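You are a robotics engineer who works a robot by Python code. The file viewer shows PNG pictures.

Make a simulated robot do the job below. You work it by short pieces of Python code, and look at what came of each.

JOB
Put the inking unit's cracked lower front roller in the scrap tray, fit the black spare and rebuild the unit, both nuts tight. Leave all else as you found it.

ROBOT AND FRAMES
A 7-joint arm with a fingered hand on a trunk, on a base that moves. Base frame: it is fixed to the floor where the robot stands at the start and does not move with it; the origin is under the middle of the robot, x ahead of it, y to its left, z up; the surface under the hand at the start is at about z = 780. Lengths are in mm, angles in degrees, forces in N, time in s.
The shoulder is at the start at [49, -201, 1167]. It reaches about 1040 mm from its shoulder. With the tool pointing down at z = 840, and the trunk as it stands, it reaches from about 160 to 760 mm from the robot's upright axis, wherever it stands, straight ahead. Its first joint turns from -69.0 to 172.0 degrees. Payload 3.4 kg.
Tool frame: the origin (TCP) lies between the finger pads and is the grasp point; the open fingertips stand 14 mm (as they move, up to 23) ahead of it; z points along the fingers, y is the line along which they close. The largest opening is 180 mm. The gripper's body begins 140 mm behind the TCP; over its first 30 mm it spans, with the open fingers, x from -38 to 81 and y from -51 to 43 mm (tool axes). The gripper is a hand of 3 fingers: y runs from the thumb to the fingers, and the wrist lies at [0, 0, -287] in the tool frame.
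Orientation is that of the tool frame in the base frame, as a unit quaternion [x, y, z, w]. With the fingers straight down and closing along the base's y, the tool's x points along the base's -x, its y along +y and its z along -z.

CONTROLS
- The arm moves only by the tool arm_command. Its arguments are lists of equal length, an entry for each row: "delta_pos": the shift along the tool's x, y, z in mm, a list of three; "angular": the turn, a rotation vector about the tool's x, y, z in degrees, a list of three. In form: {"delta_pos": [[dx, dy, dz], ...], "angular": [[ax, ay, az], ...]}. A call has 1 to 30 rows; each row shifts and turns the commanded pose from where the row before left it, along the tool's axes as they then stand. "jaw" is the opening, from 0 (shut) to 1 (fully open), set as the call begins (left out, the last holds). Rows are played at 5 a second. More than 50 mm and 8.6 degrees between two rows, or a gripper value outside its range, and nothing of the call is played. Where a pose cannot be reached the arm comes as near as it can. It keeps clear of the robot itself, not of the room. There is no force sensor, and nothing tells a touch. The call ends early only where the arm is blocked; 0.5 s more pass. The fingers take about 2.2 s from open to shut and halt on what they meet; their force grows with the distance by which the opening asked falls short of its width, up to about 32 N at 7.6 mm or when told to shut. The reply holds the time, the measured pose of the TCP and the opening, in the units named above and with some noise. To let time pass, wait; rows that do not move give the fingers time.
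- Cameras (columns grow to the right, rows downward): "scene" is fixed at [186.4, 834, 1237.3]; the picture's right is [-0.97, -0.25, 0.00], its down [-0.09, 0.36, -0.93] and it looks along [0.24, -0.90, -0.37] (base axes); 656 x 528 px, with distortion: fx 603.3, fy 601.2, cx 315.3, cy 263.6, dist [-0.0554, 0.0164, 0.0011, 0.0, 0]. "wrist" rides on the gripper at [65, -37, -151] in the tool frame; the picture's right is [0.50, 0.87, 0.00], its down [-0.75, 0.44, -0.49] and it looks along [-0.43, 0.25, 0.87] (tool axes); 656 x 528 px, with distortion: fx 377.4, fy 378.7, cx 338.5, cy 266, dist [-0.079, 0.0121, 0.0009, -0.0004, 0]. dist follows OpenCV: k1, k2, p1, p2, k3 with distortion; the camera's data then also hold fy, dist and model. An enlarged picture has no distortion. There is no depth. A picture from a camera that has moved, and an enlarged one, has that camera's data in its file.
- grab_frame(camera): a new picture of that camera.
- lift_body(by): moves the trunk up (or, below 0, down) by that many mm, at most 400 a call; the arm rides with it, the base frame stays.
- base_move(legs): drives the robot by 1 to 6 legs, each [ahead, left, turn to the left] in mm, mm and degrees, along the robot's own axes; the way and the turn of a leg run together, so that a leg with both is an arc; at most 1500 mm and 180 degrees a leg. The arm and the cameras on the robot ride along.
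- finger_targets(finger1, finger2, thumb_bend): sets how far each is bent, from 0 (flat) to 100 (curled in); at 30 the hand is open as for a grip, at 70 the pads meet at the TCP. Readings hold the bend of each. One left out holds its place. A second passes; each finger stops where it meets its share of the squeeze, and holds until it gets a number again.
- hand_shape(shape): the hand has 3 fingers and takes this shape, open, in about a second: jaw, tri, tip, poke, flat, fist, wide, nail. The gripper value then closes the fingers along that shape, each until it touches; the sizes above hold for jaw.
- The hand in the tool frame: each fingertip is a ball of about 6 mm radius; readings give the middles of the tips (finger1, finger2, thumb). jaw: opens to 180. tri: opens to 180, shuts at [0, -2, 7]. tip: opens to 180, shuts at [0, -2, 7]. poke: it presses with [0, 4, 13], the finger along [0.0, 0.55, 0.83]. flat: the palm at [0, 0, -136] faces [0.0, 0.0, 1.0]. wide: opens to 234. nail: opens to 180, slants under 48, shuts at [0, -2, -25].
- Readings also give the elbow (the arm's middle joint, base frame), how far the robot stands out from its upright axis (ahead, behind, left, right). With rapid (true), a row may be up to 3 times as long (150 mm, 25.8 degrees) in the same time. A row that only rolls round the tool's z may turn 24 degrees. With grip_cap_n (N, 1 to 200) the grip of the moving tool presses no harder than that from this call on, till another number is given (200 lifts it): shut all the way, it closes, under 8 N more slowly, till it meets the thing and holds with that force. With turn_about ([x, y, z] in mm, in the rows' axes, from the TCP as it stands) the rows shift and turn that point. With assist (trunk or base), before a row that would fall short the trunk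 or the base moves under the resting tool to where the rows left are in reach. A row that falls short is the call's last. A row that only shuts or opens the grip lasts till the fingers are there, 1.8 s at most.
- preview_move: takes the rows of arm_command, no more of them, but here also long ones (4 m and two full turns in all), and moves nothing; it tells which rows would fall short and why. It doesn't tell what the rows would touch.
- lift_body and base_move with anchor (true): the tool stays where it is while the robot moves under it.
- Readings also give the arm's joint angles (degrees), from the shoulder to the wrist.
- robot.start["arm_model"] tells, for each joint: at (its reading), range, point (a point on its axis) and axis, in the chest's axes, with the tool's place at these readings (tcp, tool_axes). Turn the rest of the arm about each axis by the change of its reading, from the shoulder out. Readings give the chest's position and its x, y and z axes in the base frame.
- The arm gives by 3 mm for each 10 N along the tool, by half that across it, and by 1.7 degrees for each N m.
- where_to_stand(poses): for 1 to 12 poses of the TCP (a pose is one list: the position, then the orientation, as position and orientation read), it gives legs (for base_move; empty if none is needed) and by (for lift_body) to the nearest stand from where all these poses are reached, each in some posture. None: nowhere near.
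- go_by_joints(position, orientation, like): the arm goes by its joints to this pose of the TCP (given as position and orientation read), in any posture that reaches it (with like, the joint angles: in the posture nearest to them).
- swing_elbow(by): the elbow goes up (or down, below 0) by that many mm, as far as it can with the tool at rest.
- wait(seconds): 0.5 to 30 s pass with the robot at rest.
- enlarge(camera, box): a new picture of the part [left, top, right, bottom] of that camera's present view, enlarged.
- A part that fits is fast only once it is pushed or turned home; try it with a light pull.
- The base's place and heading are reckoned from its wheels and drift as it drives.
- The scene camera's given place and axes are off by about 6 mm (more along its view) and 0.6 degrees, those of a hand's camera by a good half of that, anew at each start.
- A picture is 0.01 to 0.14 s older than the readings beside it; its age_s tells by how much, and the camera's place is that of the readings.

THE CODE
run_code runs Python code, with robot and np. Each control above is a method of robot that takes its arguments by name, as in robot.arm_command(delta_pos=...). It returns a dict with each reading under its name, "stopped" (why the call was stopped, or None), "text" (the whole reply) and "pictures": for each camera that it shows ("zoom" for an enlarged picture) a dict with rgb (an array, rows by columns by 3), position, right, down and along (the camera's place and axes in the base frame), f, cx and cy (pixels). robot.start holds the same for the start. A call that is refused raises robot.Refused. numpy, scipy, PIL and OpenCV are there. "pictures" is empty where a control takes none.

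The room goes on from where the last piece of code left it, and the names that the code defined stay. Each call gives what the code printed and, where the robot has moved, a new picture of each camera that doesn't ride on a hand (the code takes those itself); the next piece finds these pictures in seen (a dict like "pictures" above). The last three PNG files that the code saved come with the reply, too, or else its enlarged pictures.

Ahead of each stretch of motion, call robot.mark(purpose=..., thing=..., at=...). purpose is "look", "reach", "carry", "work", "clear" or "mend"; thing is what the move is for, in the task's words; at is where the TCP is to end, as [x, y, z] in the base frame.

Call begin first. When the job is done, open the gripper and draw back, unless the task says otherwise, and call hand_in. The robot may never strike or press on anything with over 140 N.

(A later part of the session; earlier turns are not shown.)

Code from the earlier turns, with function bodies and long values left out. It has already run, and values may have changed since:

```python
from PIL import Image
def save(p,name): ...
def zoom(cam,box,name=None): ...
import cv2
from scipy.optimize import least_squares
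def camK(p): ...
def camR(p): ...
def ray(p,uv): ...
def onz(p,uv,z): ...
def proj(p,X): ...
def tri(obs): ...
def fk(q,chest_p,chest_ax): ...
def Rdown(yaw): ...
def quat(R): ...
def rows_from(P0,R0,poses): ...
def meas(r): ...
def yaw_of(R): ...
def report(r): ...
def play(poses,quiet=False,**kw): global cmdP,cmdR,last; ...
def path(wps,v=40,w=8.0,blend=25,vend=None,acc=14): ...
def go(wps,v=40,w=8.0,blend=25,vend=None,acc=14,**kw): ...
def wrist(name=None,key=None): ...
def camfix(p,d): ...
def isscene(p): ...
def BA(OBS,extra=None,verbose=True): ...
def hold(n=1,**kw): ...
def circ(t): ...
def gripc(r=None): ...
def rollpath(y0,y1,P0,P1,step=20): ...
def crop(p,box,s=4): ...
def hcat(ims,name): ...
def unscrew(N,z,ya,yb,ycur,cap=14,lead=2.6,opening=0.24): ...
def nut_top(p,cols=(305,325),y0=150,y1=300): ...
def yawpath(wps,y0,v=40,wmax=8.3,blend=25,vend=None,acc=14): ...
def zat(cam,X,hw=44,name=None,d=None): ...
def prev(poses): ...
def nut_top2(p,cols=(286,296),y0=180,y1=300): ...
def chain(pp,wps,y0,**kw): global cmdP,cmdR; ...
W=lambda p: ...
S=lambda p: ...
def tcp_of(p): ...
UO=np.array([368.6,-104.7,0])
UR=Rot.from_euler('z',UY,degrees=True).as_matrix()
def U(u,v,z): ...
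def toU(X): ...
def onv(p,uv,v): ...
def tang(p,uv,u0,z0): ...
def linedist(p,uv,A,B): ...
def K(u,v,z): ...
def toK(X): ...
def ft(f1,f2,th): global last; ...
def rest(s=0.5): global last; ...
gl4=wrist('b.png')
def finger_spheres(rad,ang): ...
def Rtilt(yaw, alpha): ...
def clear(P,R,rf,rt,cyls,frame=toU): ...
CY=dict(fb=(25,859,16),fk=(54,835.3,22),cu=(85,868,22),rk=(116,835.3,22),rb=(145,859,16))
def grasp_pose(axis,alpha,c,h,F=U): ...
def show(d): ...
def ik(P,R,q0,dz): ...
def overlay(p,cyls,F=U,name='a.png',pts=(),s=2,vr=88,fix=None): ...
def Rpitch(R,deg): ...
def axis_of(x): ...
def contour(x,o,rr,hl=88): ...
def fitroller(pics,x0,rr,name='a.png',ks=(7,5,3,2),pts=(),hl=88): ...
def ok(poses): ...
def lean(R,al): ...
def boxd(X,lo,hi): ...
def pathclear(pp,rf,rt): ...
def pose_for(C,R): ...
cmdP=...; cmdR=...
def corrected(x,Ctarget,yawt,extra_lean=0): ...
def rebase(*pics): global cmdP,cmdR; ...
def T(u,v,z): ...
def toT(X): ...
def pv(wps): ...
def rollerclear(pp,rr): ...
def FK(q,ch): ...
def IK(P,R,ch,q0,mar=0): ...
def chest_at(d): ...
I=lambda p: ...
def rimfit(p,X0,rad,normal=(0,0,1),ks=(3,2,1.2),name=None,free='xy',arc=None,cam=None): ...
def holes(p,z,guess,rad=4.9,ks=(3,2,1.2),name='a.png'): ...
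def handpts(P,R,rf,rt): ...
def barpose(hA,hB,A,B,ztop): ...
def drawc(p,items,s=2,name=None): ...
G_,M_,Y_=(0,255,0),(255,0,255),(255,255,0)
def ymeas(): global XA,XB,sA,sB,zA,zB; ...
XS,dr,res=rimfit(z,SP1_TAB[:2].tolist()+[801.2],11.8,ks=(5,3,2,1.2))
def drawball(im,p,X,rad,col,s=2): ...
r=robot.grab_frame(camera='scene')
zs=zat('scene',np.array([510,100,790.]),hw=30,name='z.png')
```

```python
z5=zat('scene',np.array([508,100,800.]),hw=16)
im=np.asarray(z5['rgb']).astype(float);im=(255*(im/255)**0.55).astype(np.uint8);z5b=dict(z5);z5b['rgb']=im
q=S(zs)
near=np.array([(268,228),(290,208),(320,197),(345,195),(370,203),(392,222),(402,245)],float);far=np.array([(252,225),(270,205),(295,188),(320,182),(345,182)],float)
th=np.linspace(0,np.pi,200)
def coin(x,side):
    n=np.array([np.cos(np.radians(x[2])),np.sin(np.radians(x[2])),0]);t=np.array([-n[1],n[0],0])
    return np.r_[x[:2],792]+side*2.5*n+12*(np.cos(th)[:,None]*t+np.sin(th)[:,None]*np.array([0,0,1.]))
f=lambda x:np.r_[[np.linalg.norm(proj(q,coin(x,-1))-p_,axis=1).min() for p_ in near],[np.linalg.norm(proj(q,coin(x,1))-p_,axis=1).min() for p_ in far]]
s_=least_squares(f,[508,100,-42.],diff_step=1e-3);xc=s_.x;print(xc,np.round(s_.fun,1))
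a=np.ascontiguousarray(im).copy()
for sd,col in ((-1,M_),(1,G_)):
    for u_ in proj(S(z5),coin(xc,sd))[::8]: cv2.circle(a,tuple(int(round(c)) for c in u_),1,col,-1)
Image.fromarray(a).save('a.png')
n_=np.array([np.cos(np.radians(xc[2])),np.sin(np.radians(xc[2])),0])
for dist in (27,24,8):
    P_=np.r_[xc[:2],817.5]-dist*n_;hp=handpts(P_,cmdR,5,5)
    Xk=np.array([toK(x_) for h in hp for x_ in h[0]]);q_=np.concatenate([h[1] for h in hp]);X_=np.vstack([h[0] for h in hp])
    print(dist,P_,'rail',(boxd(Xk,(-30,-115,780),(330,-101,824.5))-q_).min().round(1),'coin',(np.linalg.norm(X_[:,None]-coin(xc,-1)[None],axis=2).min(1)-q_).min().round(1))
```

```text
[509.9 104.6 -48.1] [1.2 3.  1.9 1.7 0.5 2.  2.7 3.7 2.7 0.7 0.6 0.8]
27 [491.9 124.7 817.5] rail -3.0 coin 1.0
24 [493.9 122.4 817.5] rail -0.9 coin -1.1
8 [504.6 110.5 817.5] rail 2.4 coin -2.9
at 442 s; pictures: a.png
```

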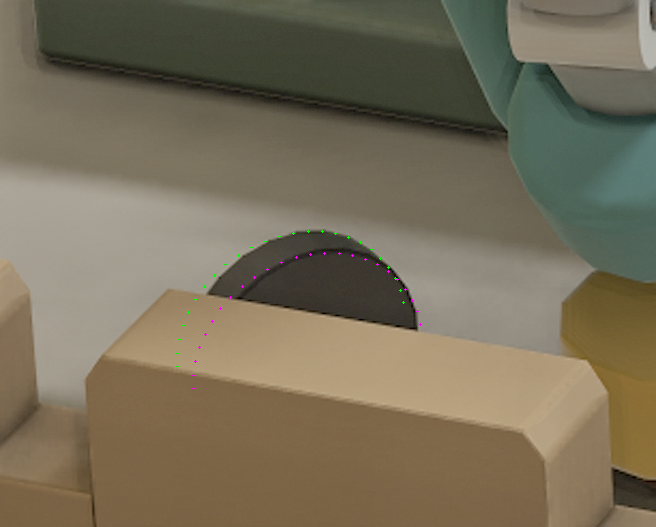

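```python
for yaw in (66,96,116):
  for dist in (26,23,20,12,5):
    P_=np.r_[xc[:2],816.5]-dist*n_;hp=handpts(P_,Rdown(yaw),5,5)
    Xk=np.array([toK(x_) for h in hp for x_ in h[0]]);q_=np.concatenate([h[1] for h in hp]);X_=np.vstack([h[0] for h in hp])
    # model pads are ~5 mm too long: shift them up for the coin test
    print(yaw,dist,np.round(P_,1),'rail',(boxd(Xk,(-30,-115,780),(330,-101,824.5))-q_).min().round(1),'coin',(np.linalg.norm((X_+[0,0,4])[:,None]-coin(xc,-1)[None],axis=2).min(1)-q_).min().round(1),'nut',(np.maximum(np.hypot(X_[:,0]-472,X_[:,1]-91)-15,0)**2+np.maximum(X_[:,2]+4-796.3,0)**2).__pow__(.5).__sub__(q_).min().round(1))
```

```text
66 26 [492.6 123.9 816.5] rail -2.3 coin 2.3 nut 8.0
66 23 [494.6 121.7 816.5] rail -1.1 coin 0.6 nut 7.4
66 20 [496.6 119.5 816.5] rail -1.1 coin -1.7 nut 6.8
66 12 [501.9 113.5 816.5] rail -0.0 coin -4.1 nut 6.2
66 5 [506.6 108.3 816.5] rail 3.2 coin -0.6 nut 7.2
96 26 [492.6 123.9 816.5] rail -0.9 coin 7.1 nut 7.3
96 23 [494.6 121.7 816.5] rail -0.1 coin 4.6 nut 7.0
96 20 [496.6 119.5 816.5] rail 1.1 coin 1.9 nut 7.0
96 12 [501.9 113.5 816.5] rail 5.4 coin -3.2 nut 7.6
96 5 [506.6 108.3 816.5] rail 9.7 coin -1.0 nut 9.5
116 26 [492.6 123.9 816.5] rail 4.8 coin 5.8 nut 8.4
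116 23 [494.6 121.7 816.5] rail 6.6 coin 3.3 nut 8.3
116 20 [496.6 119.5 816.5] rail 8.5 coin 1.1 nut 8.4
116 12 [501.9 113.5 816.5] rail 13.6 coin -3.7 nut 9.7
116 5 [506.6 108.3 816.5] rail 18.2 coin -1.1 nut 11.7
at 442 s; pictures: none, as the robot has not moved
```

```python
off=np.array([2.3,-1.6,-0.5]);Rg=Rdown(116)
Ps=np.r_[xc[:2],815.5]-24*n_+off;Pe=np.r_[xc[:2],815.5]-7*n_+off
robot.mark(purpose='mend',thing='near spacer',at=Pe.tolist())
pp=path([(Ps+[-3,-4,12],Rdown(112)),(Ps,Rg)],v=14,w=8.3,acc=8,blend=3,vend=4)
pp+=[(Ps+(Pe-Ps)*t,Rg) for t in (0.22,0.46,0.72,1,1)];print(len(pp));assert ok(pp)
play(pp)
w=wrist('w.png');zs=zat('scene',np.array([515,95,795.]),hw=40,name='z.png')
```

```text
13
t 445.2 P [506.5 110.3 813.4] err [-1.   2.1 -1.6] rerr [0.16, 0.04, -0.01] yaw 116.0 gap 0.0 bend [70.0, 70.0, 70.0] stopped None
   tips [[3.6, 1.4, 8.0], [-4.6, 2.1, 8.1], [-0.3, -4.0, 6.6]] q [85.3, 6.8, -105.6, 74.4, -91.9, 72.6, 42.7]
at 445 s; pictures: scene, w.png, z.png
```

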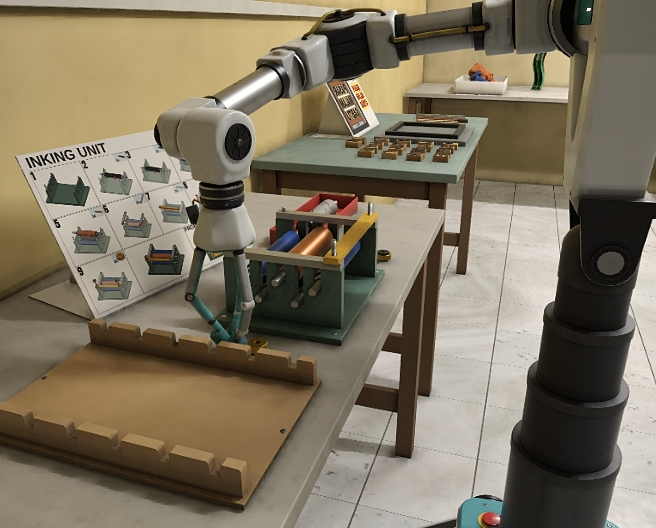

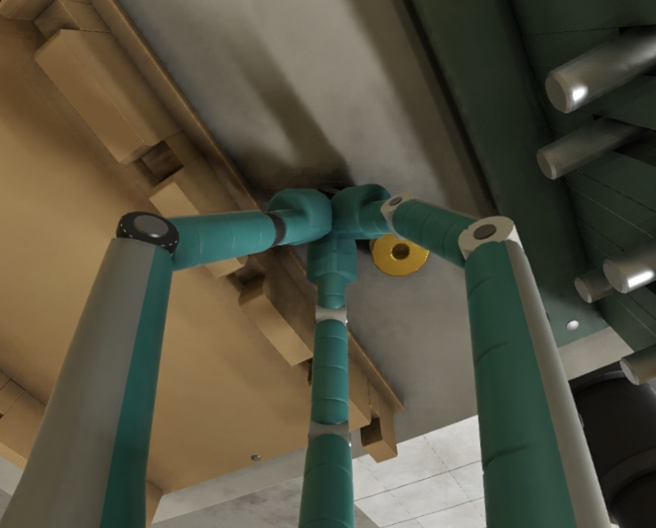

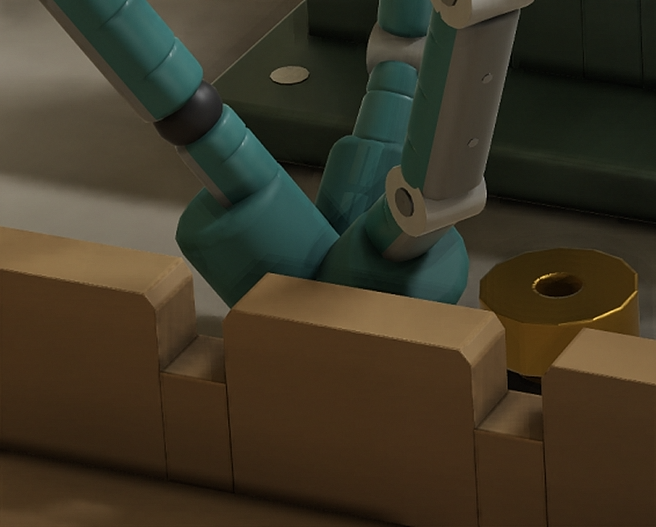

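```python
play(path([(cmdP+[0,0,50],cmdR)],v=22,acc=10,vend=16)+[])
w=wrist('w.png');zs=zat('scene',np.array([515,95,795.]),hw=40,name='z.png');zoom('wrist',[240,110,420,255],'a.png');
```

```text
t 446.4 P [507.  113.6 865.8] err [-0.5  5.4  0.8] rerr [0.1, -0.06, -0.01] yaw 116.0 gap 0.0 bend [70.0, 70.0, 70.0] stopped None
   tips [[3.6, 1.4, 8.0], [-4.6, 2.1, 8.1], [-0.3, -4.0, 6.6]] q [89.2, 7.7, -103.2, 76.9, -89.4, 76.2, 43.5]
at 446 s; pictures: scene, w.png, z.png, a.png
```

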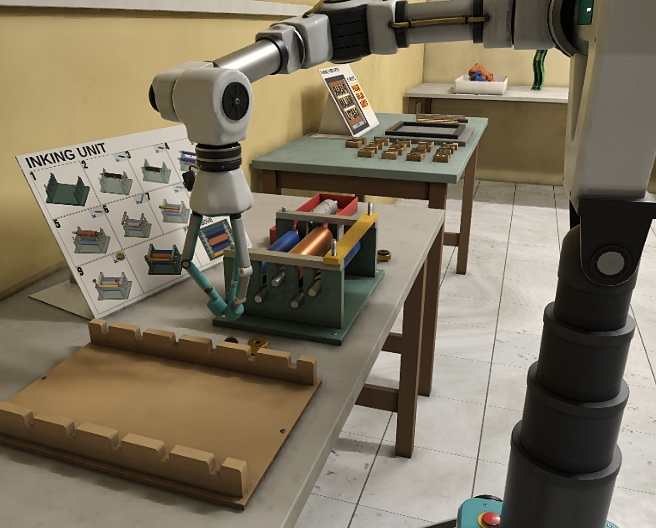

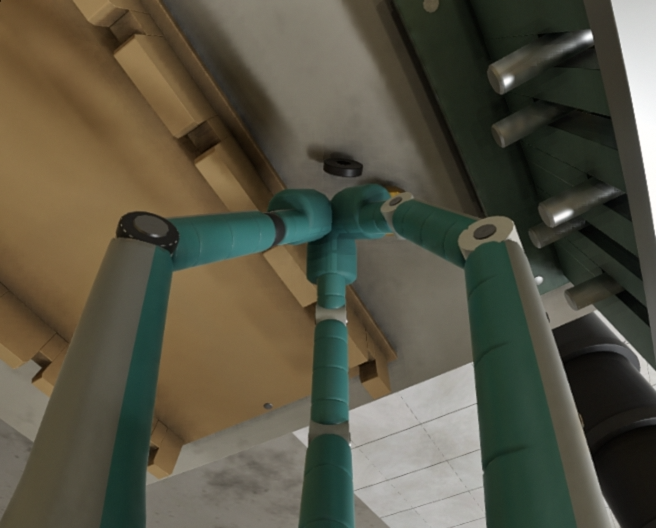

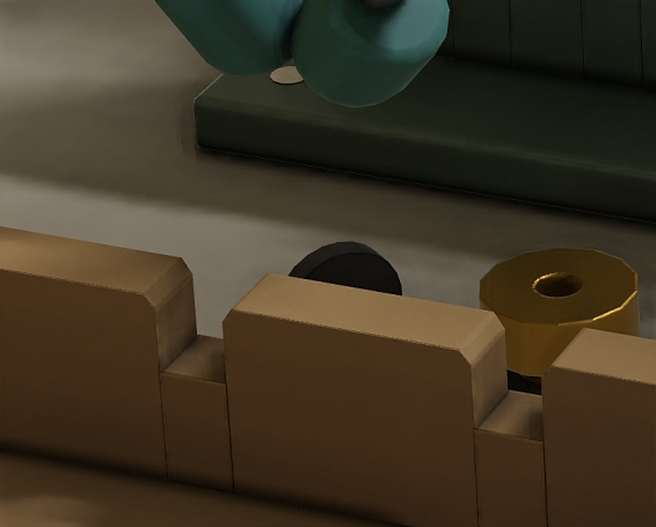

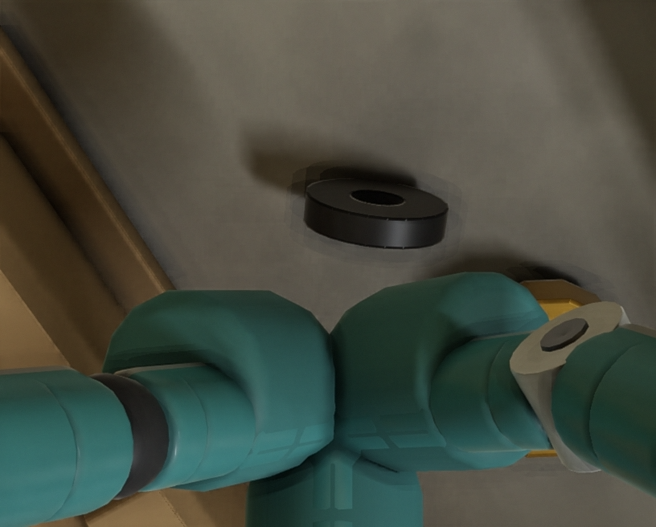

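```python
z=zoom('wrist',[310,135,380,191]);z1=zoom('wrist',[240,110,420,255])
# hole centre of the face toward the camera
o,v=ray(W(z1),(377.5,197.5));Xf=o+v*(792-o[2])/v[2];print('face centre',Xf)
L_=onz(W(z1),(306,192),793);R_=onz(W(z1),(447,205),793);t_=R_-L_;print(L_,R_,np.linalg.norm(t_),np.degrees(np.arctan2(t_[1],t_[0])))
robot.mark(purpose='mend',thing='near spacer',at=[519,94,790.])
play(path([(np.array([512,128,910.]),cmdR)],v=24,acc=12,vend=12),quiet=True)
r=robot.hand_shape(shape='nail');last=r;report(r)
print(r['text'][:500])
```

```text
face centre [512.  101.3 792. ]
[519.6 110.4 793. ] [504.7  92.3 793. ] 23.48428108259352 -129.40350365075565
t 448.4 P [510.5 129.1 910.2] err [-1.5  1.1  0.2] rerr [0.06, 0.1, 0.4] yaw 116.4 gap 178.9 bend [31.0, 31.0, 31.0] stopped None
   tips [[82.1, 47.1, 7.7], [-81.8, 46.3, 8.8], [0.5, -91.5, 8.9]] q [92.3, 6.0, -100.8, 75.7, -86.8, 79.7, 43.0]
t: 448.4
position: [510.5, 129.1, 910.2]
orientation: [0.85, -0.527, -0.001, 0.0]
finger_gap: 178.9
shape: nail
bend: [31.0, 31.0, 31.0]
fingertips: [[82.1, 47.1, 7.7], [-81.8, 46.3, 8.8], [0.5, -91.5, 8.9]]
joint angles: [92.3, 6.0, -100.8, 75.7, -86.8, 79.7, 43.0]
elbow: [413.7, -209.9, 1260.8]
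trunk travel left (down, up): [-364.0, 178.0]
robot x, y, heading: [0.1, -0.5, 0.0]
stands out: [620.0, 258.0, 242.0, 285.0]
chest position: [12.9, -2.7, 1259.8]
chest axes: [[0.9995, 0.0001, -0.0311],
at 448 s; pictures: scene, 912_zoom.png, 913_zoom.png
```

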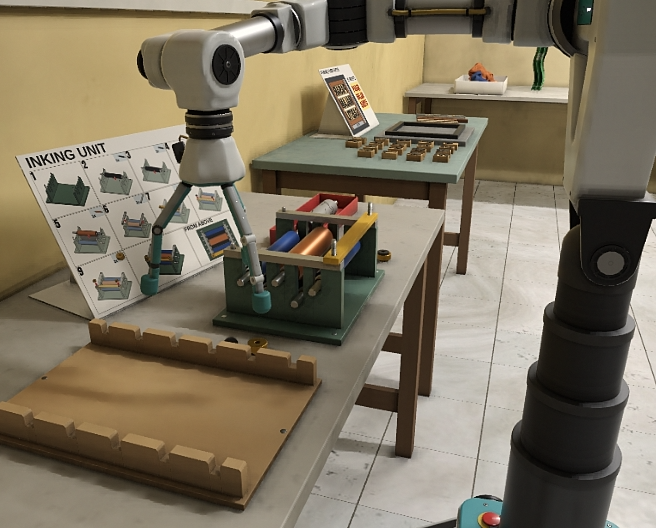

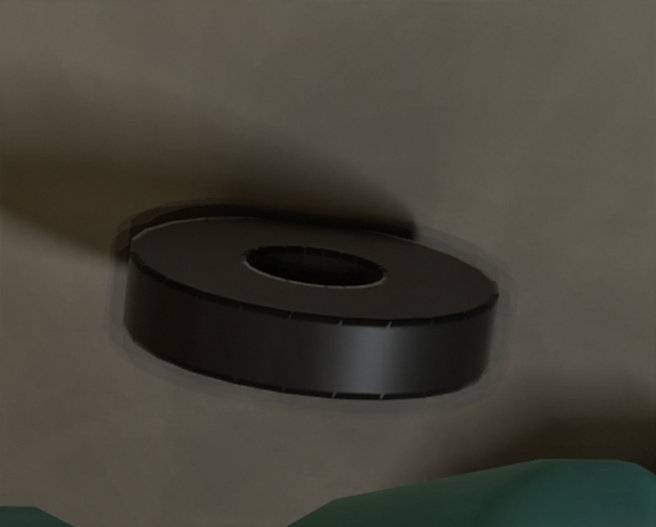

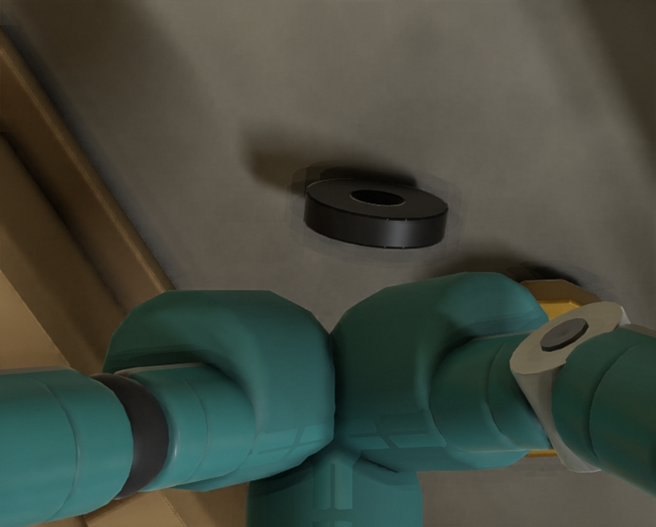

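```python
nc=np.array([np.cos(np.radians(-39.4)),np.sin(np.radians(-39.4)),0]);Cc_=np.array([512,101.3,792.])-2.5*nc
Ph=np.array([514.,101.,855.]);P0_=cmdP.copy()
pp=[(P0_+(Ph-P0_)*t,cmdR) for t in (0.01,0.04,0.1,0.2,0.35,0.55,0.75,0.9,1,1)]
play(pp,jaw=0.2,grip_cap_n=5);gripc()
w=wrist('w.png');zs=zat('scene',np.array([514,101,850.]),hw=55,name='z.png')
```

```text
t 453.0 P [511.8 102.7 853.5] err [-2.2  1.7 -1.5] rerr [0.06, 0.1, 0.4] yaw 116.4 gap 35.8 bend [67.0, 67.0, 48.0] stopped None
   tips [[20.9, 11.8, -25.1], [-21.7, 12.3, -25.1], [0.1, -24.2, -25.2]] q [89.9, 8.6, -104.8, 76.9, -88.5, 74.8, 42.0]
   grip centre tool [ -0.5   0.2 -25.1] r 24.4 base [511.4 103.1 878.6]
at 453 s; pictures: scene, w.png, z.png
```

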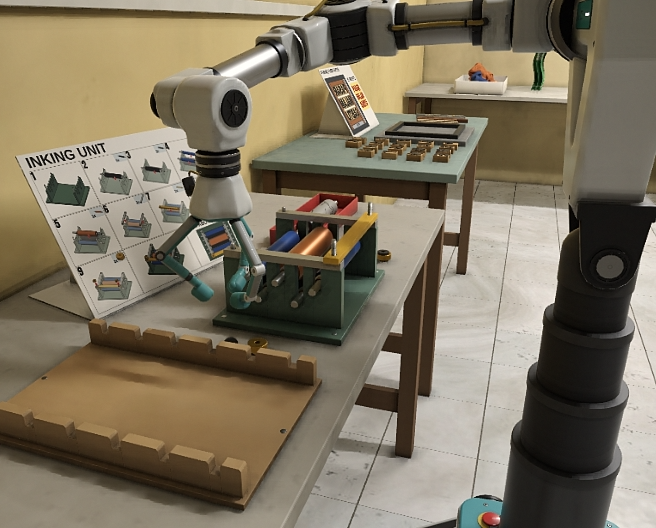

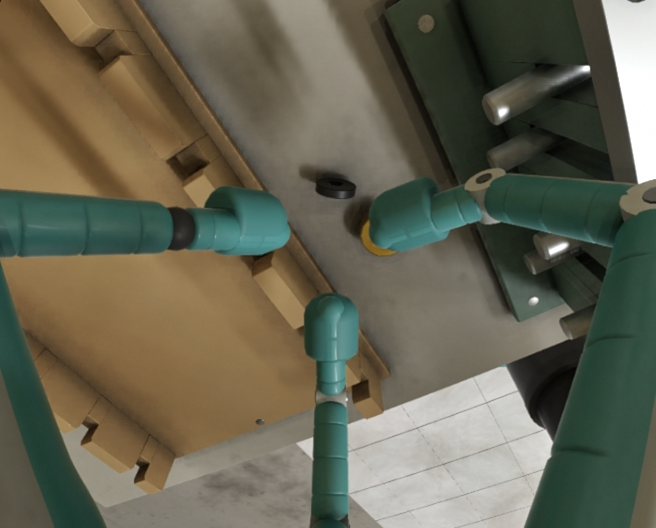

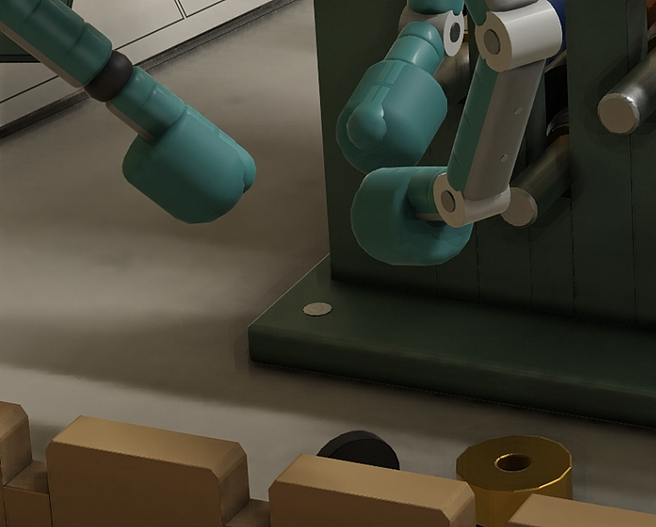

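```python
P,R=tcp_of(w)
for nm,uw,us in (('thumbJ',(180,228),(108,78)),('f2J',(331,398),(470,195))):
    X,e=tri([(W(w),uw),(S(zs),us)]);t=R.T@(X-P);print(nm,np.round(t,1),'r %.1f'%np.hypot(*t[:2]),e)
sc=robot.grab_frame(camera='scene')['pictures']['scene']
X,e=tri([(W(w),(650,203)),(S(sc),(238,243))]);
# thumb knuckle: ray from the scene camera met with the thumb's plane
o,v=ray(S(sc),(156,257));nrm=R[:,0];X=o+v*((P-o)@nrm)/(v@nrm);print('thumb knuckle',np.round(R.T@(X-P),1))
# sheet's lower edge
for uv in ((531,0),(600,110),(655,190)): print('sheet',np.round(onz(W(gl4),uv,781),0))
def nail_spheres(rad,ang):
    er=np.array([np.cos(np.radians(ang)),np.sin(np.radians(ang)),0]);et=np.array([-er[1],er[0],0]);ez=np.array([0,0,1.])
    s=np.radians(58);ball=er*rad-25*ez;up=er*np.sin(s)-ez*np.cos(s);out=er*np.cos(s)+ez*np.sin(s);Sx=[(ball,6)]
    for l in (2,6,10,14):
        for a in np.arange(0,360,30): Sx.append((ball+4*out+l*up+6*(np.cos(np.radians(a))*out+np.sin(np.radians(a))*et),6))
    J=ball+37*up;Kn=er*(rad+68)-80*ez;B=er*38-146*ez
    for t in np.linspace(0,1,7): Sx+= [(ball+37*up*t,7),(J+(Kn-J)*t,8.5),(Kn+(B-Kn)*t,10)]
    return np.array([p for p,_ in Sx]),np.array([q for _,q in Sx])
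def room(P_,R_,rad,fs=finger_spheres,nut=(472,91)):
    S_=[fs(rad,a) for a in (30,150,-90)];X=np.vstack([s[0] for s in S_])@R_.T+P_;q_=np.concatenate([s[1] for s in S_])
    Xu=(X-UO)@UR;Xu[:,2]=X[:,2];Xk=np.array([toK(x_) for x_ in X]);o={}
    o['plate']=(boxd(Xu,(-13,100,780),(183,120,904))-q_).min();o['base']=(boxd(Xu,(-25,-150,780),(197,147,792))-q_).min()
    o['shaft']=min((np.hypot(np.maximum(np.hypot(Xu[:,0]-u,Xu[:,2]-z)-6,0),np.maximum(Xu[:,1]-140,0))-q_).min() for u,z,_ in CY.values())
    o['rail']=(boxd(Xk,(-30,-115,780),(330,-101,824.5))-q_).min()
    o['nut']=(np.hypot(np.maximum(np.hypot(X[:,0]-nut[0],X[:,1]-nut[1])-15,0),np.maximum(X[:,2]-796.3,0))-q_).min()
    return {k:round(float(v),1) for k,v in o.items() if v<15}
for yaw in (106,116,126,136):
    print(yaw,'push',room(np.r_[Cc_[:2]-0*nc[:2],814],Rdown(yaw),22),room(np.array([524,92,812.]),Rdown(yaw),22),'low',room(np.array([521.3,93.7,797.]),Rdown(yaw),22),room(np.array([521.3,93.7,797.]),Rdown(yaw),17))
for xy in ((590,85),(600,85),(610,80),(625,75)):
    print(xy,room(np.r_[xy,763.],Rdown(116),24,nail_spheres))
```

```text
thumbJ [ -0.8 -50.3 -50.4] r 50.3 [0.1342041968873799, 0.13420419688727703]
f2J [-54.5  31.2 -36.5] r 62.8 [0.07012476770107688, 0.07012476770110825]
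thumb knuckle [  0.  -92.3 -83.9]
sheet [755.  39. 781.]
sheet [737. -13. 781.]
sheet [723. -65. 781.]
106 push {'rail': 11.7, 'nut': 9.1} {'shaft': 5.3, 'nut': 11.9} low {'base': 14.5, 'shaft': 4.7, 'nut': 9.2} {'shaft': 6.2, 'nut': 9.2}
116 push {'nut': 6.1} {'plate': 14.6, 'shaft': 1.2, 'nut': 7.3} low {'base': 13.9, 'shaft': -2.7, 'nut': 3.0} {'shaft': 0.7, 'nut': 3.7}
126 push {'shaft': 12.7, 'rail': 11.7, 'nut': 1.7} {'shaft': 2.4, 'nut': 3.6} low {'base': 14.5, 'shaft': -2.4, 'nut': -3.1} {'shaft': 1.1, 'nut': -1.4}
136 push {'shaft': 14.6, 'rail': 6.8, 'nut': -1.6} {'shaft': 8.7, 'rail': 14.6, 'nut': 0.6} low {'shaft': 4.6, 'rail': 9.9, 'nut': -6.0} {'shaft': 6.4, 'rail': 12.4, 'nut': -5.4}
(590, 85) {'plate': 14.7, 'base': 10.6, 'rail': 12.9}
(600, 85) {'rail': 12.2}
(610, 80) {}
(625, 75) {}
at 453 s; pictures: none, as the robot has not moved
```

```python
zc_=zoom('wrist',[300,160,370,216],'b.png');P,R=tcp_of(zc_)
ft(62.5,62.5,62.5);gripc()
Rg=Rdown(106);off=cmdP-(P+meas(last)[0])/2;print(off)
Ps=np.r_[Cc_[:2]+7.5*nc[:2],809.]+off*[1,1,0]-[0,0,1.0]
pp=path([(Ps+[0,0,22],Rg),(Ps,Rg)],v=14,acc=8,blend=6,vend=4);assert ok(pp)
play(pp+[pp[-1]])
z=zoom('wrist',[235,150,435,311]);P,R=tcp_of(z);print(P,(P-Cc_)@nc)
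nl=np.array([-nc[1],nc[0],0]);im=drawc(z,[(Cc_+2.5*nc,0,M_),(Cc_+[0,0,12],0,G_),(Cc_+12*nl,0,G_),(Cc_-12*nl,0,G_)],s=1,name='a.png')
```

```text
t 454.4 P [511.7 102.5 853.7] err [-2.3  1.5 -1.3] rerr [0.06, 0.1, 0.4] yaw 116.4 gap 17.1 bend [71.0, 71.0, 48.0] stopped None
   tips [[14.5, 7.8, -21.5], [-13.9, 7.7, -21.4], [0.3, -21.0, -21.2]] q [89.9, 8.6, -104.8, 77.0, -88.5, 74.8, 42.0]
   grip centre tool [  0.3  -3.1 -21.4] r 17.9 base [514.7 103.6 875.1]
[ 1.6 -2.   0.3]
t 456.2 P [516.2  97.8 807.6] err [-1.2  1.7 -0.4] rerr [0.02, -0.16, 0.26] yaw 106.3 gap 1.0 bend [73.0, 73.0, 51.0] stopped None
   tips [[5.4, 3.2, -13.9], [-5.4, 2.8, -15.0], [-0.4, -12.2, -16.4]] q [86.1, 8.1, -106.7, 74.2, -91.0, 71.6, 50.9]
[516.5  98.  808.6] 8.068804263368385
at 456 s; pictures: scene, b.png, a.png
```

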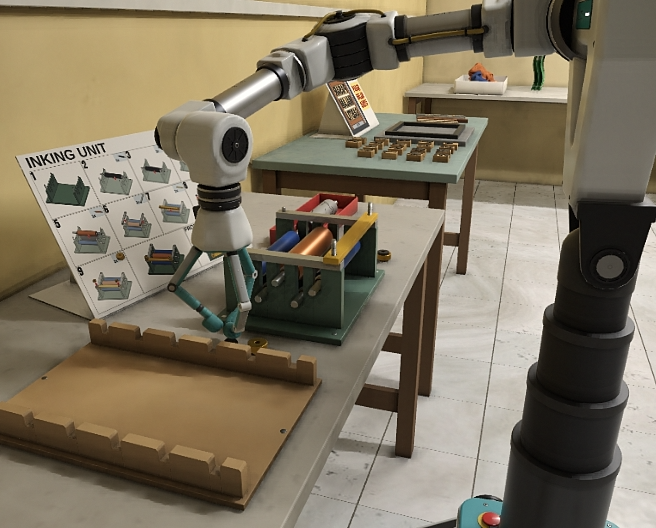

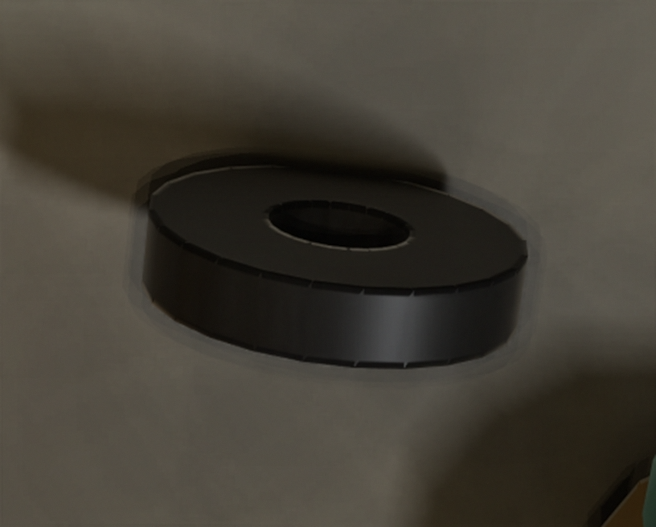

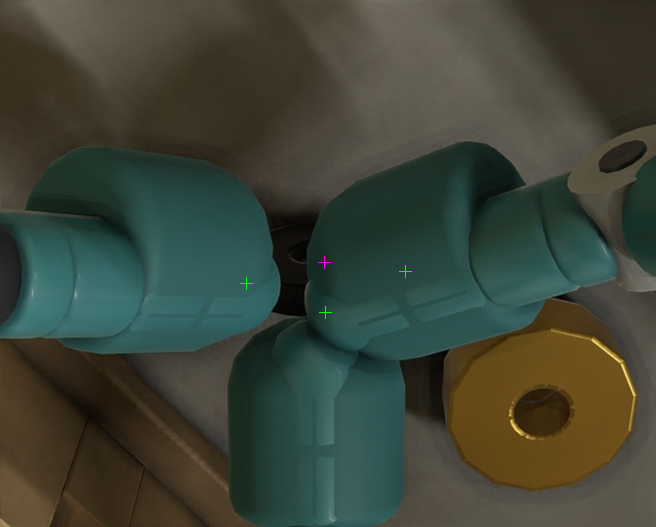

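```python
rest(0.5);print(last['text'][:330]);w=wrist('w.png')
```

```text
t 456.7 P [516.3  97.7 807.7] err [-1.1  1.6 -0.3] rerr [0.02, -0.16, 0.26] yaw 106.3 gap 0.2 bend [73.0, 73.0, 54.0] stopped None
   tips [[5.6, 1.8, -11.8], [-4.8, 2.0, -12.3], [0.6, -8.6, -14.3]] q [86.2, 8.1, -106.7, 74.2, -91.0, 71.6, 50.9]
t: 456.7
position: [516.3, 97.7, 807.7]
orientation: [0.8, -0.6, 0.001, -0.001]
finger_gap: 0.2
shape: fingers
bend: [73.0, 73.0, 54.0]
fingertips: [[5.6, 1.8, -11.8], [-4.8, 2.0, -12.3], [0.6, -8.6, -14.3]]
joint angles: [86.2, 8.1, -106.7, 74.2, -91.0, 71.6, 50.9]
elbow: [409.7, -224.2, 1208.2]
trunk travel left (down, up): [-
at 457 s; pictures: scene, w.png
```

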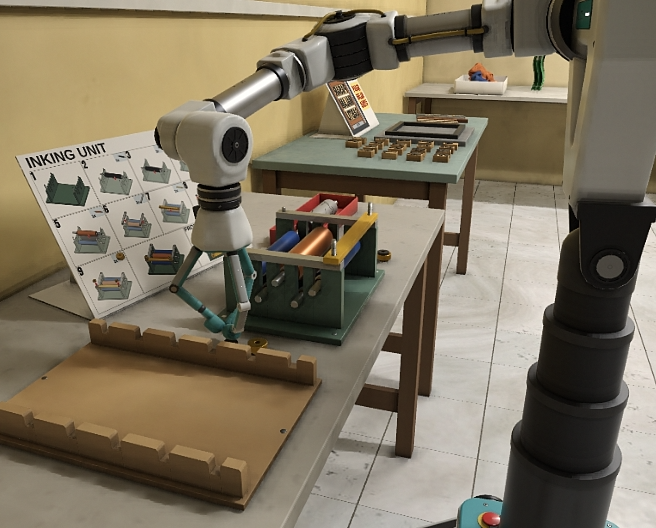

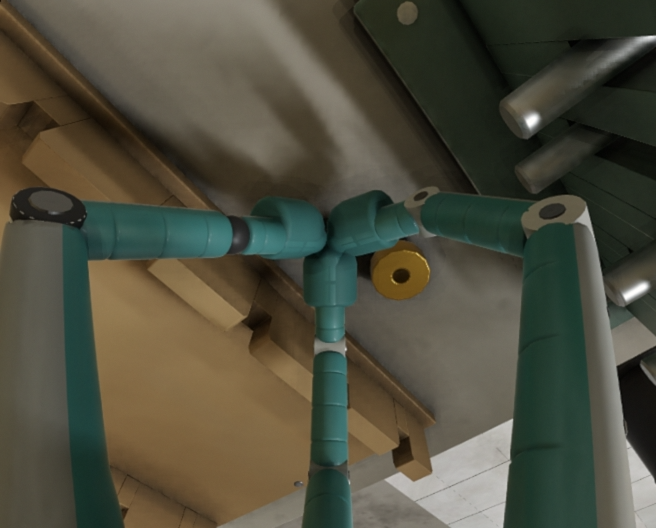

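```python
play([(cmdP+[0,0,13],cmdR),(cmdP+[0,0,25],cmdR)],quiet=True)
ft(60,60,60)
for i in range(4):
    tz=np.array(last['fingertips'])[:,2].mean()
    if tz>5.5: break
    rest(1.0)
w=wrist('w.png')
```

```text
t 459.1 P [517.4  97.4 832.6] err [-0.   1.3 -0.4] rerr [0.02, -0.16, 0.26] yaw 106.3 gap 10.8 bend [67.0, 67.0, 60.0] stopped None
   tips [[14.2, 9.4, -0.5], [-14.8, 7.8, -1.0], [0.4, -11.8, -3.0]] q [88.1, 8.6, -105.5, 75.5, -89.8, 73.4, 51.3]
t 460.1 P [516.1  99.1 833.1] err [-1.3  3.   0.1] rerr [0.02, -0.16, 0.26] yaw 106.3 gap 18.1 bend [64.0, 65.0, 60.0] stopped None
   tips [[17.6, 11.3, 3.4], [-18.8, 10.4, 1.6], [0.4, -17.6, 0.3]] q [88.1, 8.6, -105.5, 75.5, -89.8, 73.4, 51.3]
t 461.1 P [516.1  99.1 833.1] err [-1.3  3.   0.1] rerr [0.02, -0.16, 0.26] yaw 106.3 gap 26.4 bend [61.0, 62.0, 60.0] stopped None
   tips [[23.4, 12.6, 5.5], [-22.5, 12.4, 4.8], [0.0, -21.7, 2.2]] q [88.1, 8.6, -105.5, 75.5, -89.8, 73.4, 51.3]
t 462.1 P [516.1  99.1 833.1] err [-1.3  3.   0.1] rerr [0.02, -0.16, 0.26] yaw 106.3 gap 32.9 bend [60.0, 60.0, 60.0] stopped None
   tips [[24.7, 14.1, 7.2], [-25.6, 14.8, 7.7], [-0.1, -26.6, 6.0]] q [88.1, 8.6, -105.5, 75.5, -89.8, 73.4, 51.3]
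at 462 s; pictures: scene, w.png
```

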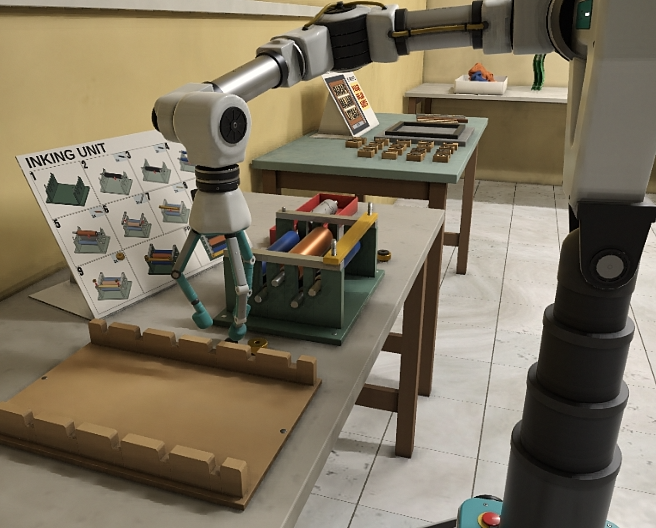

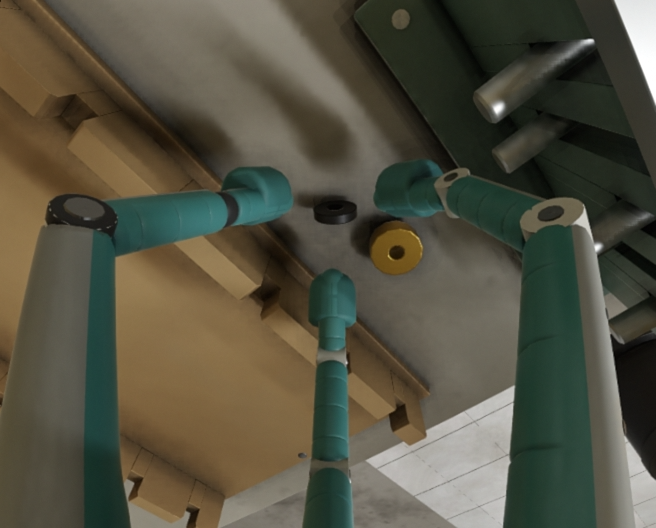

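```python
z=zoom('wrist',[300,183,370,239]);P,R=tcp_of(z)
X0=onz(W(w),(335,206),792);best=None
for a in np.arange(-50,-28,2.):
    n_=np.array([np.cos(np.radians(a)),np.sin(np.radians(a)),0]);X,dr,res=rimfit(z,X0,4.7,normal=n_,ks=(2,1.2))
    if a==-40: Xf=X
print(X0,Xf,P,meas(last)[0])
im=np.asarray(z['rgb']).astype(float);z2=dict(z);z2['rgb']=(255*(im/255)**0.6).astype(np.uint8);a=np.ascontiguousarray(z2['rgb']).copy()
th=np.linspace(0,2*np.pi,60);nl=np.array([-nc[1],nc[0],0])
for off_,rad,col in ((0,12,M_),(0,4.7,M_),(-5,12,G_)):
    for u_ in proj(W(z),X0+off_*nc+rad*(np.cos(th)[:,None]*nl+np.sin(th)[:,None]*np.array([0,0,1.]))): cv2.circle(a,tuple(int(round(c)) for c in u_),1,col,-1)
Image.fromarray(a).save('a.png')
Ld=X0+12*nc
for yaw in (100,103,106): print(yaw,room(np.r_[Ld[:2],809],Rdown(yaw),28.5),room(np.r_[Ld[:2],797],Rdown(yaw),20))
```

```text
[514.4 100.1 792. ] [514.4 100.1 793.9] [517.   99.1 833. ] [516.1  99.1 833.1]
100 {'plate': 13.1, 'base': 14.5, 'shaft': 7.2, 'rail': 12.7, 'nut': 13.6} {'shaft': 8.4, 'rail': 14.2, 'nut': 13.5}
103 {'plate': 12.2, 'base': 14.0, 'shaft': 5.9, 'rail': 14.5, 'nut': 11.9} {'shaft': 5.5, 'nut': 11.8}
106 {'plate': 11.5, 'base': 13.6, 'shaft': 3.0, 'nut': 10.2} {'shaft': 2.8, 'nut': 10.0}
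at 462 s; pictures: a.png
```

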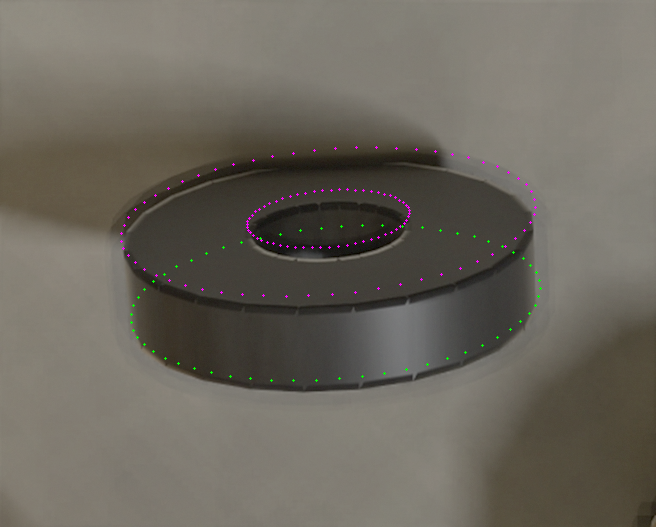

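```python
nc=np.array([np.cos(np.radians(-41)),np.sin(np.radians(-41)),0]);Ld=np.array([513.9,100.6,785])+12*nc
Pg=cmdP+(np.r_[Ld[:2],809.]-(P+meas(last)[0])/2);Rg=Rdown(103)
pp=path([(Pg+[0,0,14],Rg),(Pg,Rg)],v=12,acc=8,blend=5,vend=4);assert ok(pp)
play(pp+[pp[-1]])
r=robot.finger_targets(finger2=67);last=r;report(r);rest(0.5)
w=wrist('w.png');z=zoom('wrist',[235,150,435,311],'a.png')
```

```text
t 463.3 P [522.4  90.9 807.9] err [-1.5  1.2 -1.1] rerr [0.18, -0.14, 0.49] yaw 103.5 gap 35.1 bend [60.0, 60.0, 60.0] stopped None
   tips [[24.7, 14.1, 7.2], [-25.6, 14.8, 7.7], [0.5, -28.7, 6.6]] q [86.0, 8.7, -106.3, 73.6, -90.8, 71.8, 52.3]
t 464.6 P [522.5  90.7 808. ] err [-1.4  1.  -1. ] rerr [0.18, -0.14, 0.49] yaw 103.5 gap 35.1 bend [60.0, 65.0, 60.0] stopped None
   tips [[24.7, 14.1, 7.2], [-15.0, 8.9, 8.3], [0.5, -28.7, 6.6]] q [86.1, 8.7, -106.3, 73.6, -90.8, 71.8, 52.4]
t 465.4 P [522.5  90.7 808. ] err [-1.4  1.  -1. ] rerr [0.18, -0.14, 0.49] yaw 103.5 gap 35.1 bend [60.0, 67.0, 60.0] stopped None
   tips [[24.7, 14.1, 7.2], [-12.0, 6.9, 7.0], [0.5, -28.7, 6.6]] q [86.1, 8.7, -106.3, 73.6, -90.8, 71.8, 52.4]
at 465 s; pictures: scene, w.png, a.png
```

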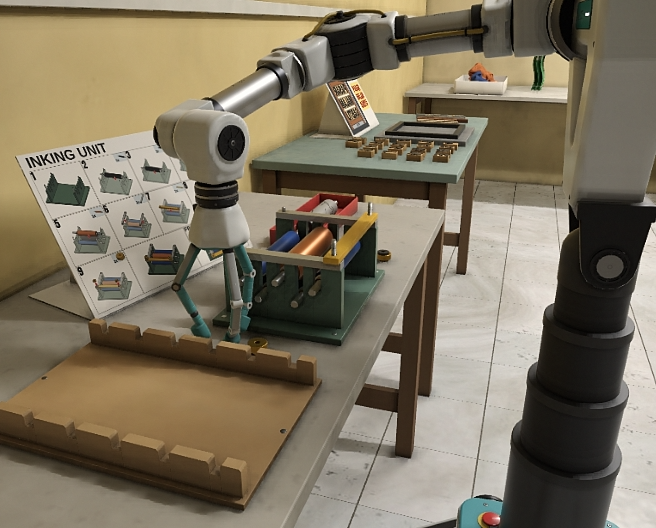

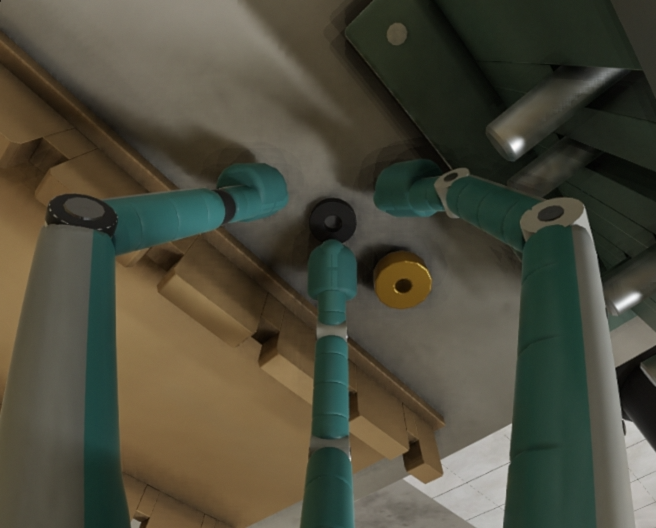

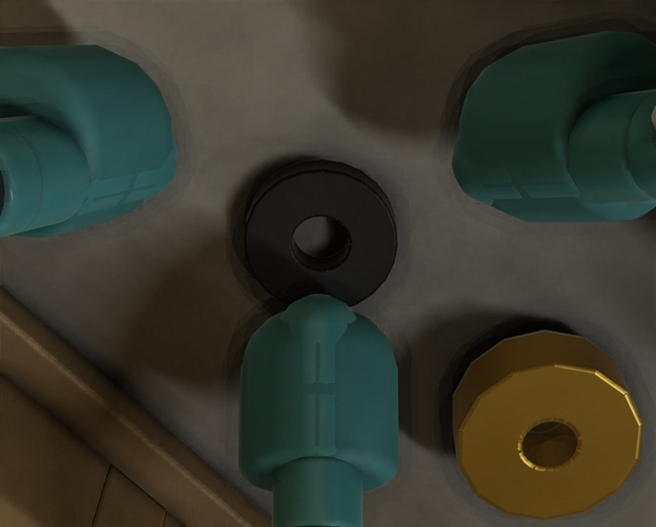

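```python
P,R=tcp_of(z);XS,dr,res=rimfit(z,onz(W(z),(321,241),785),11.9,ks=(2,1.2));print(XS,dr,R.T@(XS-P))
ft(63,63,63)
Pg=cmdP+np.r_[(XS-P)[:2],795.6-(P[2]+meas(last)[0][2])/2];print(Pg,room(np.r_[XS[:2],795.6],cmdR,22))
pp=path([(Pg+[0,0,5],cmdR),(Pg,cmdR)],v=6,acc=5,blend=2,vend=3)
play(pp+[pp[-1]]);gripc()
z=zoom('wrist',[235,150,435,311]);P,R=tcp_of(z);XS,dr,res=rimfit(z,XS,11.9,ks=(2,1.2));print(XS,dr,R.T@(XS-P),P);drawc(z,[(XS,12,M_)],s=1,name='a.png');
```

```text
[518.4  96.7 785. ] -0.08339356100945972 [-4.9  3.1 24.1]
t 466.3 P [522.4  90.8 808. ] err [-1.5  1.1 -1. ] rerr [0.18, -0.14, 0.49] yaw 103.5 gap 23.5 bend [63.0, 63.0, 63.0] stopped None
   tips [[18.5, 11.7, 6.0], [-17.6, 10.2, 6.8], [0.2, -22.1, 6.6]] q [86.1, 8.7, -106.3, 73.6, -90.8, 71.8, 52.4]
[519.7  93.8 796. ] {'shaft': 9.4, 'rail': 11.2, 'nut': 10.9}
t 467.3 P [518.7  94.4 797.6] err [-1.   0.6  1.6] rerr [0.02, -0.16, 0.49] yaw 103.5 gap 23.5 bend [63.0, 63.0, 63.0] stopped None
   tips [[18.5, 11.7, 6.0], [-19.6, 11.0, 7.5], [0.2, -22.1, 6.6]] q [85.1, 8.0, -106.8, 73.1, -91.5, 71.0, 52.8]
   grip centre tool [-0.3  0.   6.7] r 22.2 base [518.6  94.7 790.9]
[518.5  97.9 785. ] -0.05288055762234196 [-0.6  0.2 13. ] [518.9  97.4 798. ]
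at 467 s; pictures: scene, a.png
```

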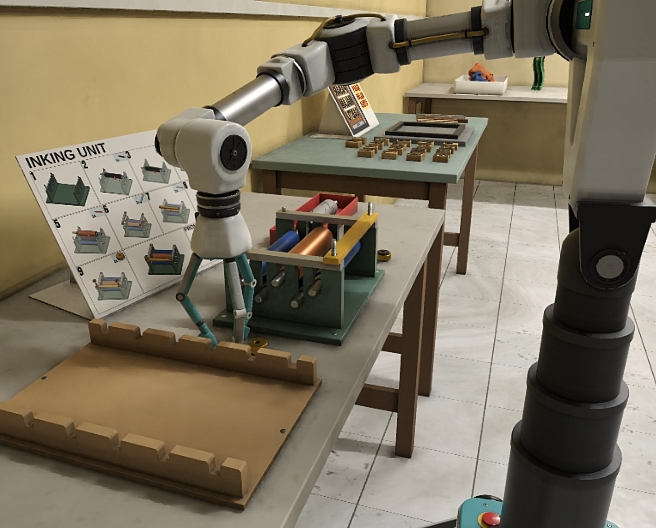

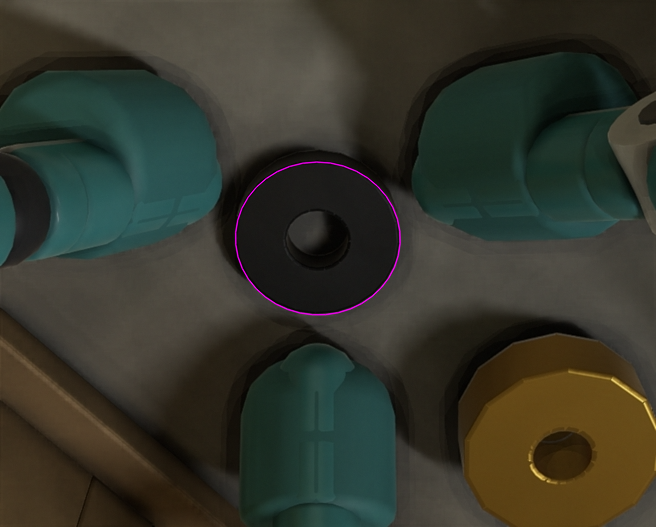

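```python
play([(cmdP+[0,0,-2.5],cmdR)]*2)
ft(65.8,65.8,65.8);rest(0.5);gripc()
z=zoom('wrist',[235,150,435,311]);P,R=tcp_of(z);XS,dr,res=rimfit(z,XS,4.8,ks=(1.5,1.0));print(XS,dr,R.T@(XS-P),P);drawc(z,[(XS,12,M_)],s=1,name='a.png');
```

```text
t 467.7 P [518.2  95.1 794.5] err [-1.5  1.3  1. ] rerr [0.02, -0.16, 0.49] yaw 103.5 gap 23.5 bend [63.0, 63.0, 63.0] stopped None
   tips [[18.5, 11.7, 6.0], [-19.6, 11.0, 7.5], [0.2, -22.1, 6.6]] q [84.9, 8.0, -106.9, 73.0, -91.7, 70.9, 52.8]
t 469.1 P [517.9  94.9 794.8] err [-1.8  1.1  1.3] rerr [0.02, -0.16, 0.49] yaw 103.5 gap 14.8 bend [65.0, 65.0, 65.0] stopped None
   tips [[15.9, 7.8, 8.1], [-15.1, 9.4, 7.3], [0.3, -18.1, 7.6]] q [84.9, 8.0, -106.9, 73.0, -91.6, 71.0, 52.8]
t 469.6 P [517.8  95.  794.8] err [-1.9  1.2  1.3] rerr [0.02, -0.16, 0.49] yaw 103.5 gap 13.7 bend [66.0, 65.0, 65.0] stopped None
   tips [[13.4, 7.9, 8.0], [-15.1, 9.4, 7.3], [0.3, -18.1, 7.6]] q [84.9, 7.9, -106.9, 73.0, -91.6, 70.9, 52.8]
   grip centre tool [-1.4 -1.   7.6] r 17.2 base [518.4  96.5 787.2]
[518.4  99.5 785. ] -0.12391242441735849 [-2.7 -1.2 11.2] [517.8  96.6 796.2]
at 470 s; pictures: scene, a.png
```

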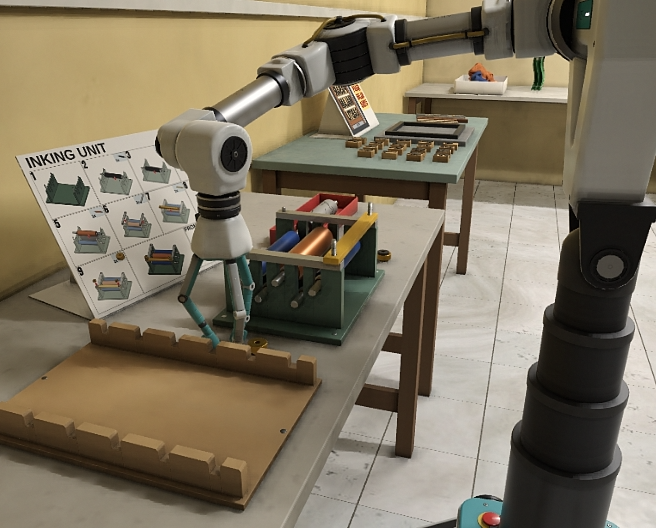

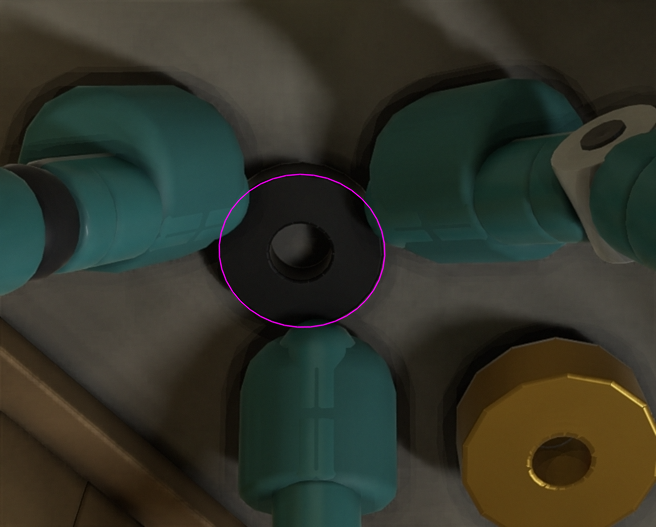

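```python
ft(64,64,64)
d=R@np.array([-2.0,-1.0,0]);play([(cmdP+d*0.6+[0,0,-1.5],cmdR)]+[(cmdP+d+[0,0,-3.0],cmdR)]*2);gripc()
z=zoom('wrist',[235,150,435,311]);P,R=tcp_of(z);XS,dr,res=rimfit(z,XS,11.9,ks=(1.5,1.0));print(XS,dr,R.T@(XS-P),P);drawc(z,[(XS,12,M_)],s=1,name='a.png');
```

```text
t 471.0 P [518.8  94.6 795.3] err [-0.9  0.8  1.8] rerr [0.02, -0.16, 0.49] yaw 103.5 gap 19.4 bend [64.0, 64.0, 64.0] stopped None
   tips [[16.6, 9.4, 7.6], [-18.6, 10.1, 8.4], [0.1, -19.6, 6.3]] q [84.9, 8.0, -106.9, 73.0, -91.6, 71.0, 52.8]
t 472.0 P [519.   98.1 795.4] err [-1.2  2.1  4.9] rerr [0.02, -0.16, 0.4] yaw 103.4 gap 18.4 bend [64.0, 64.0, 64.0] stopped None
   tips [[17.1, 9.3, 7.3], [-17.1, 10.4, 7.1], [0.2, -20.5, 7.7]] q [84.8, 7.6, -106.9, 72.4, -91.6, 71.0, 52.8]
   grip centre tool [-0.3 -0.5  7.4] r 20.0 base [519.4  98.5 788. ]
[520.   99.9 785. ] -0.08261816506767453 [-1.2 -1.3 10.2] [519.   98.5 795.2]
at 472 s; pictures: scene, a.png
```

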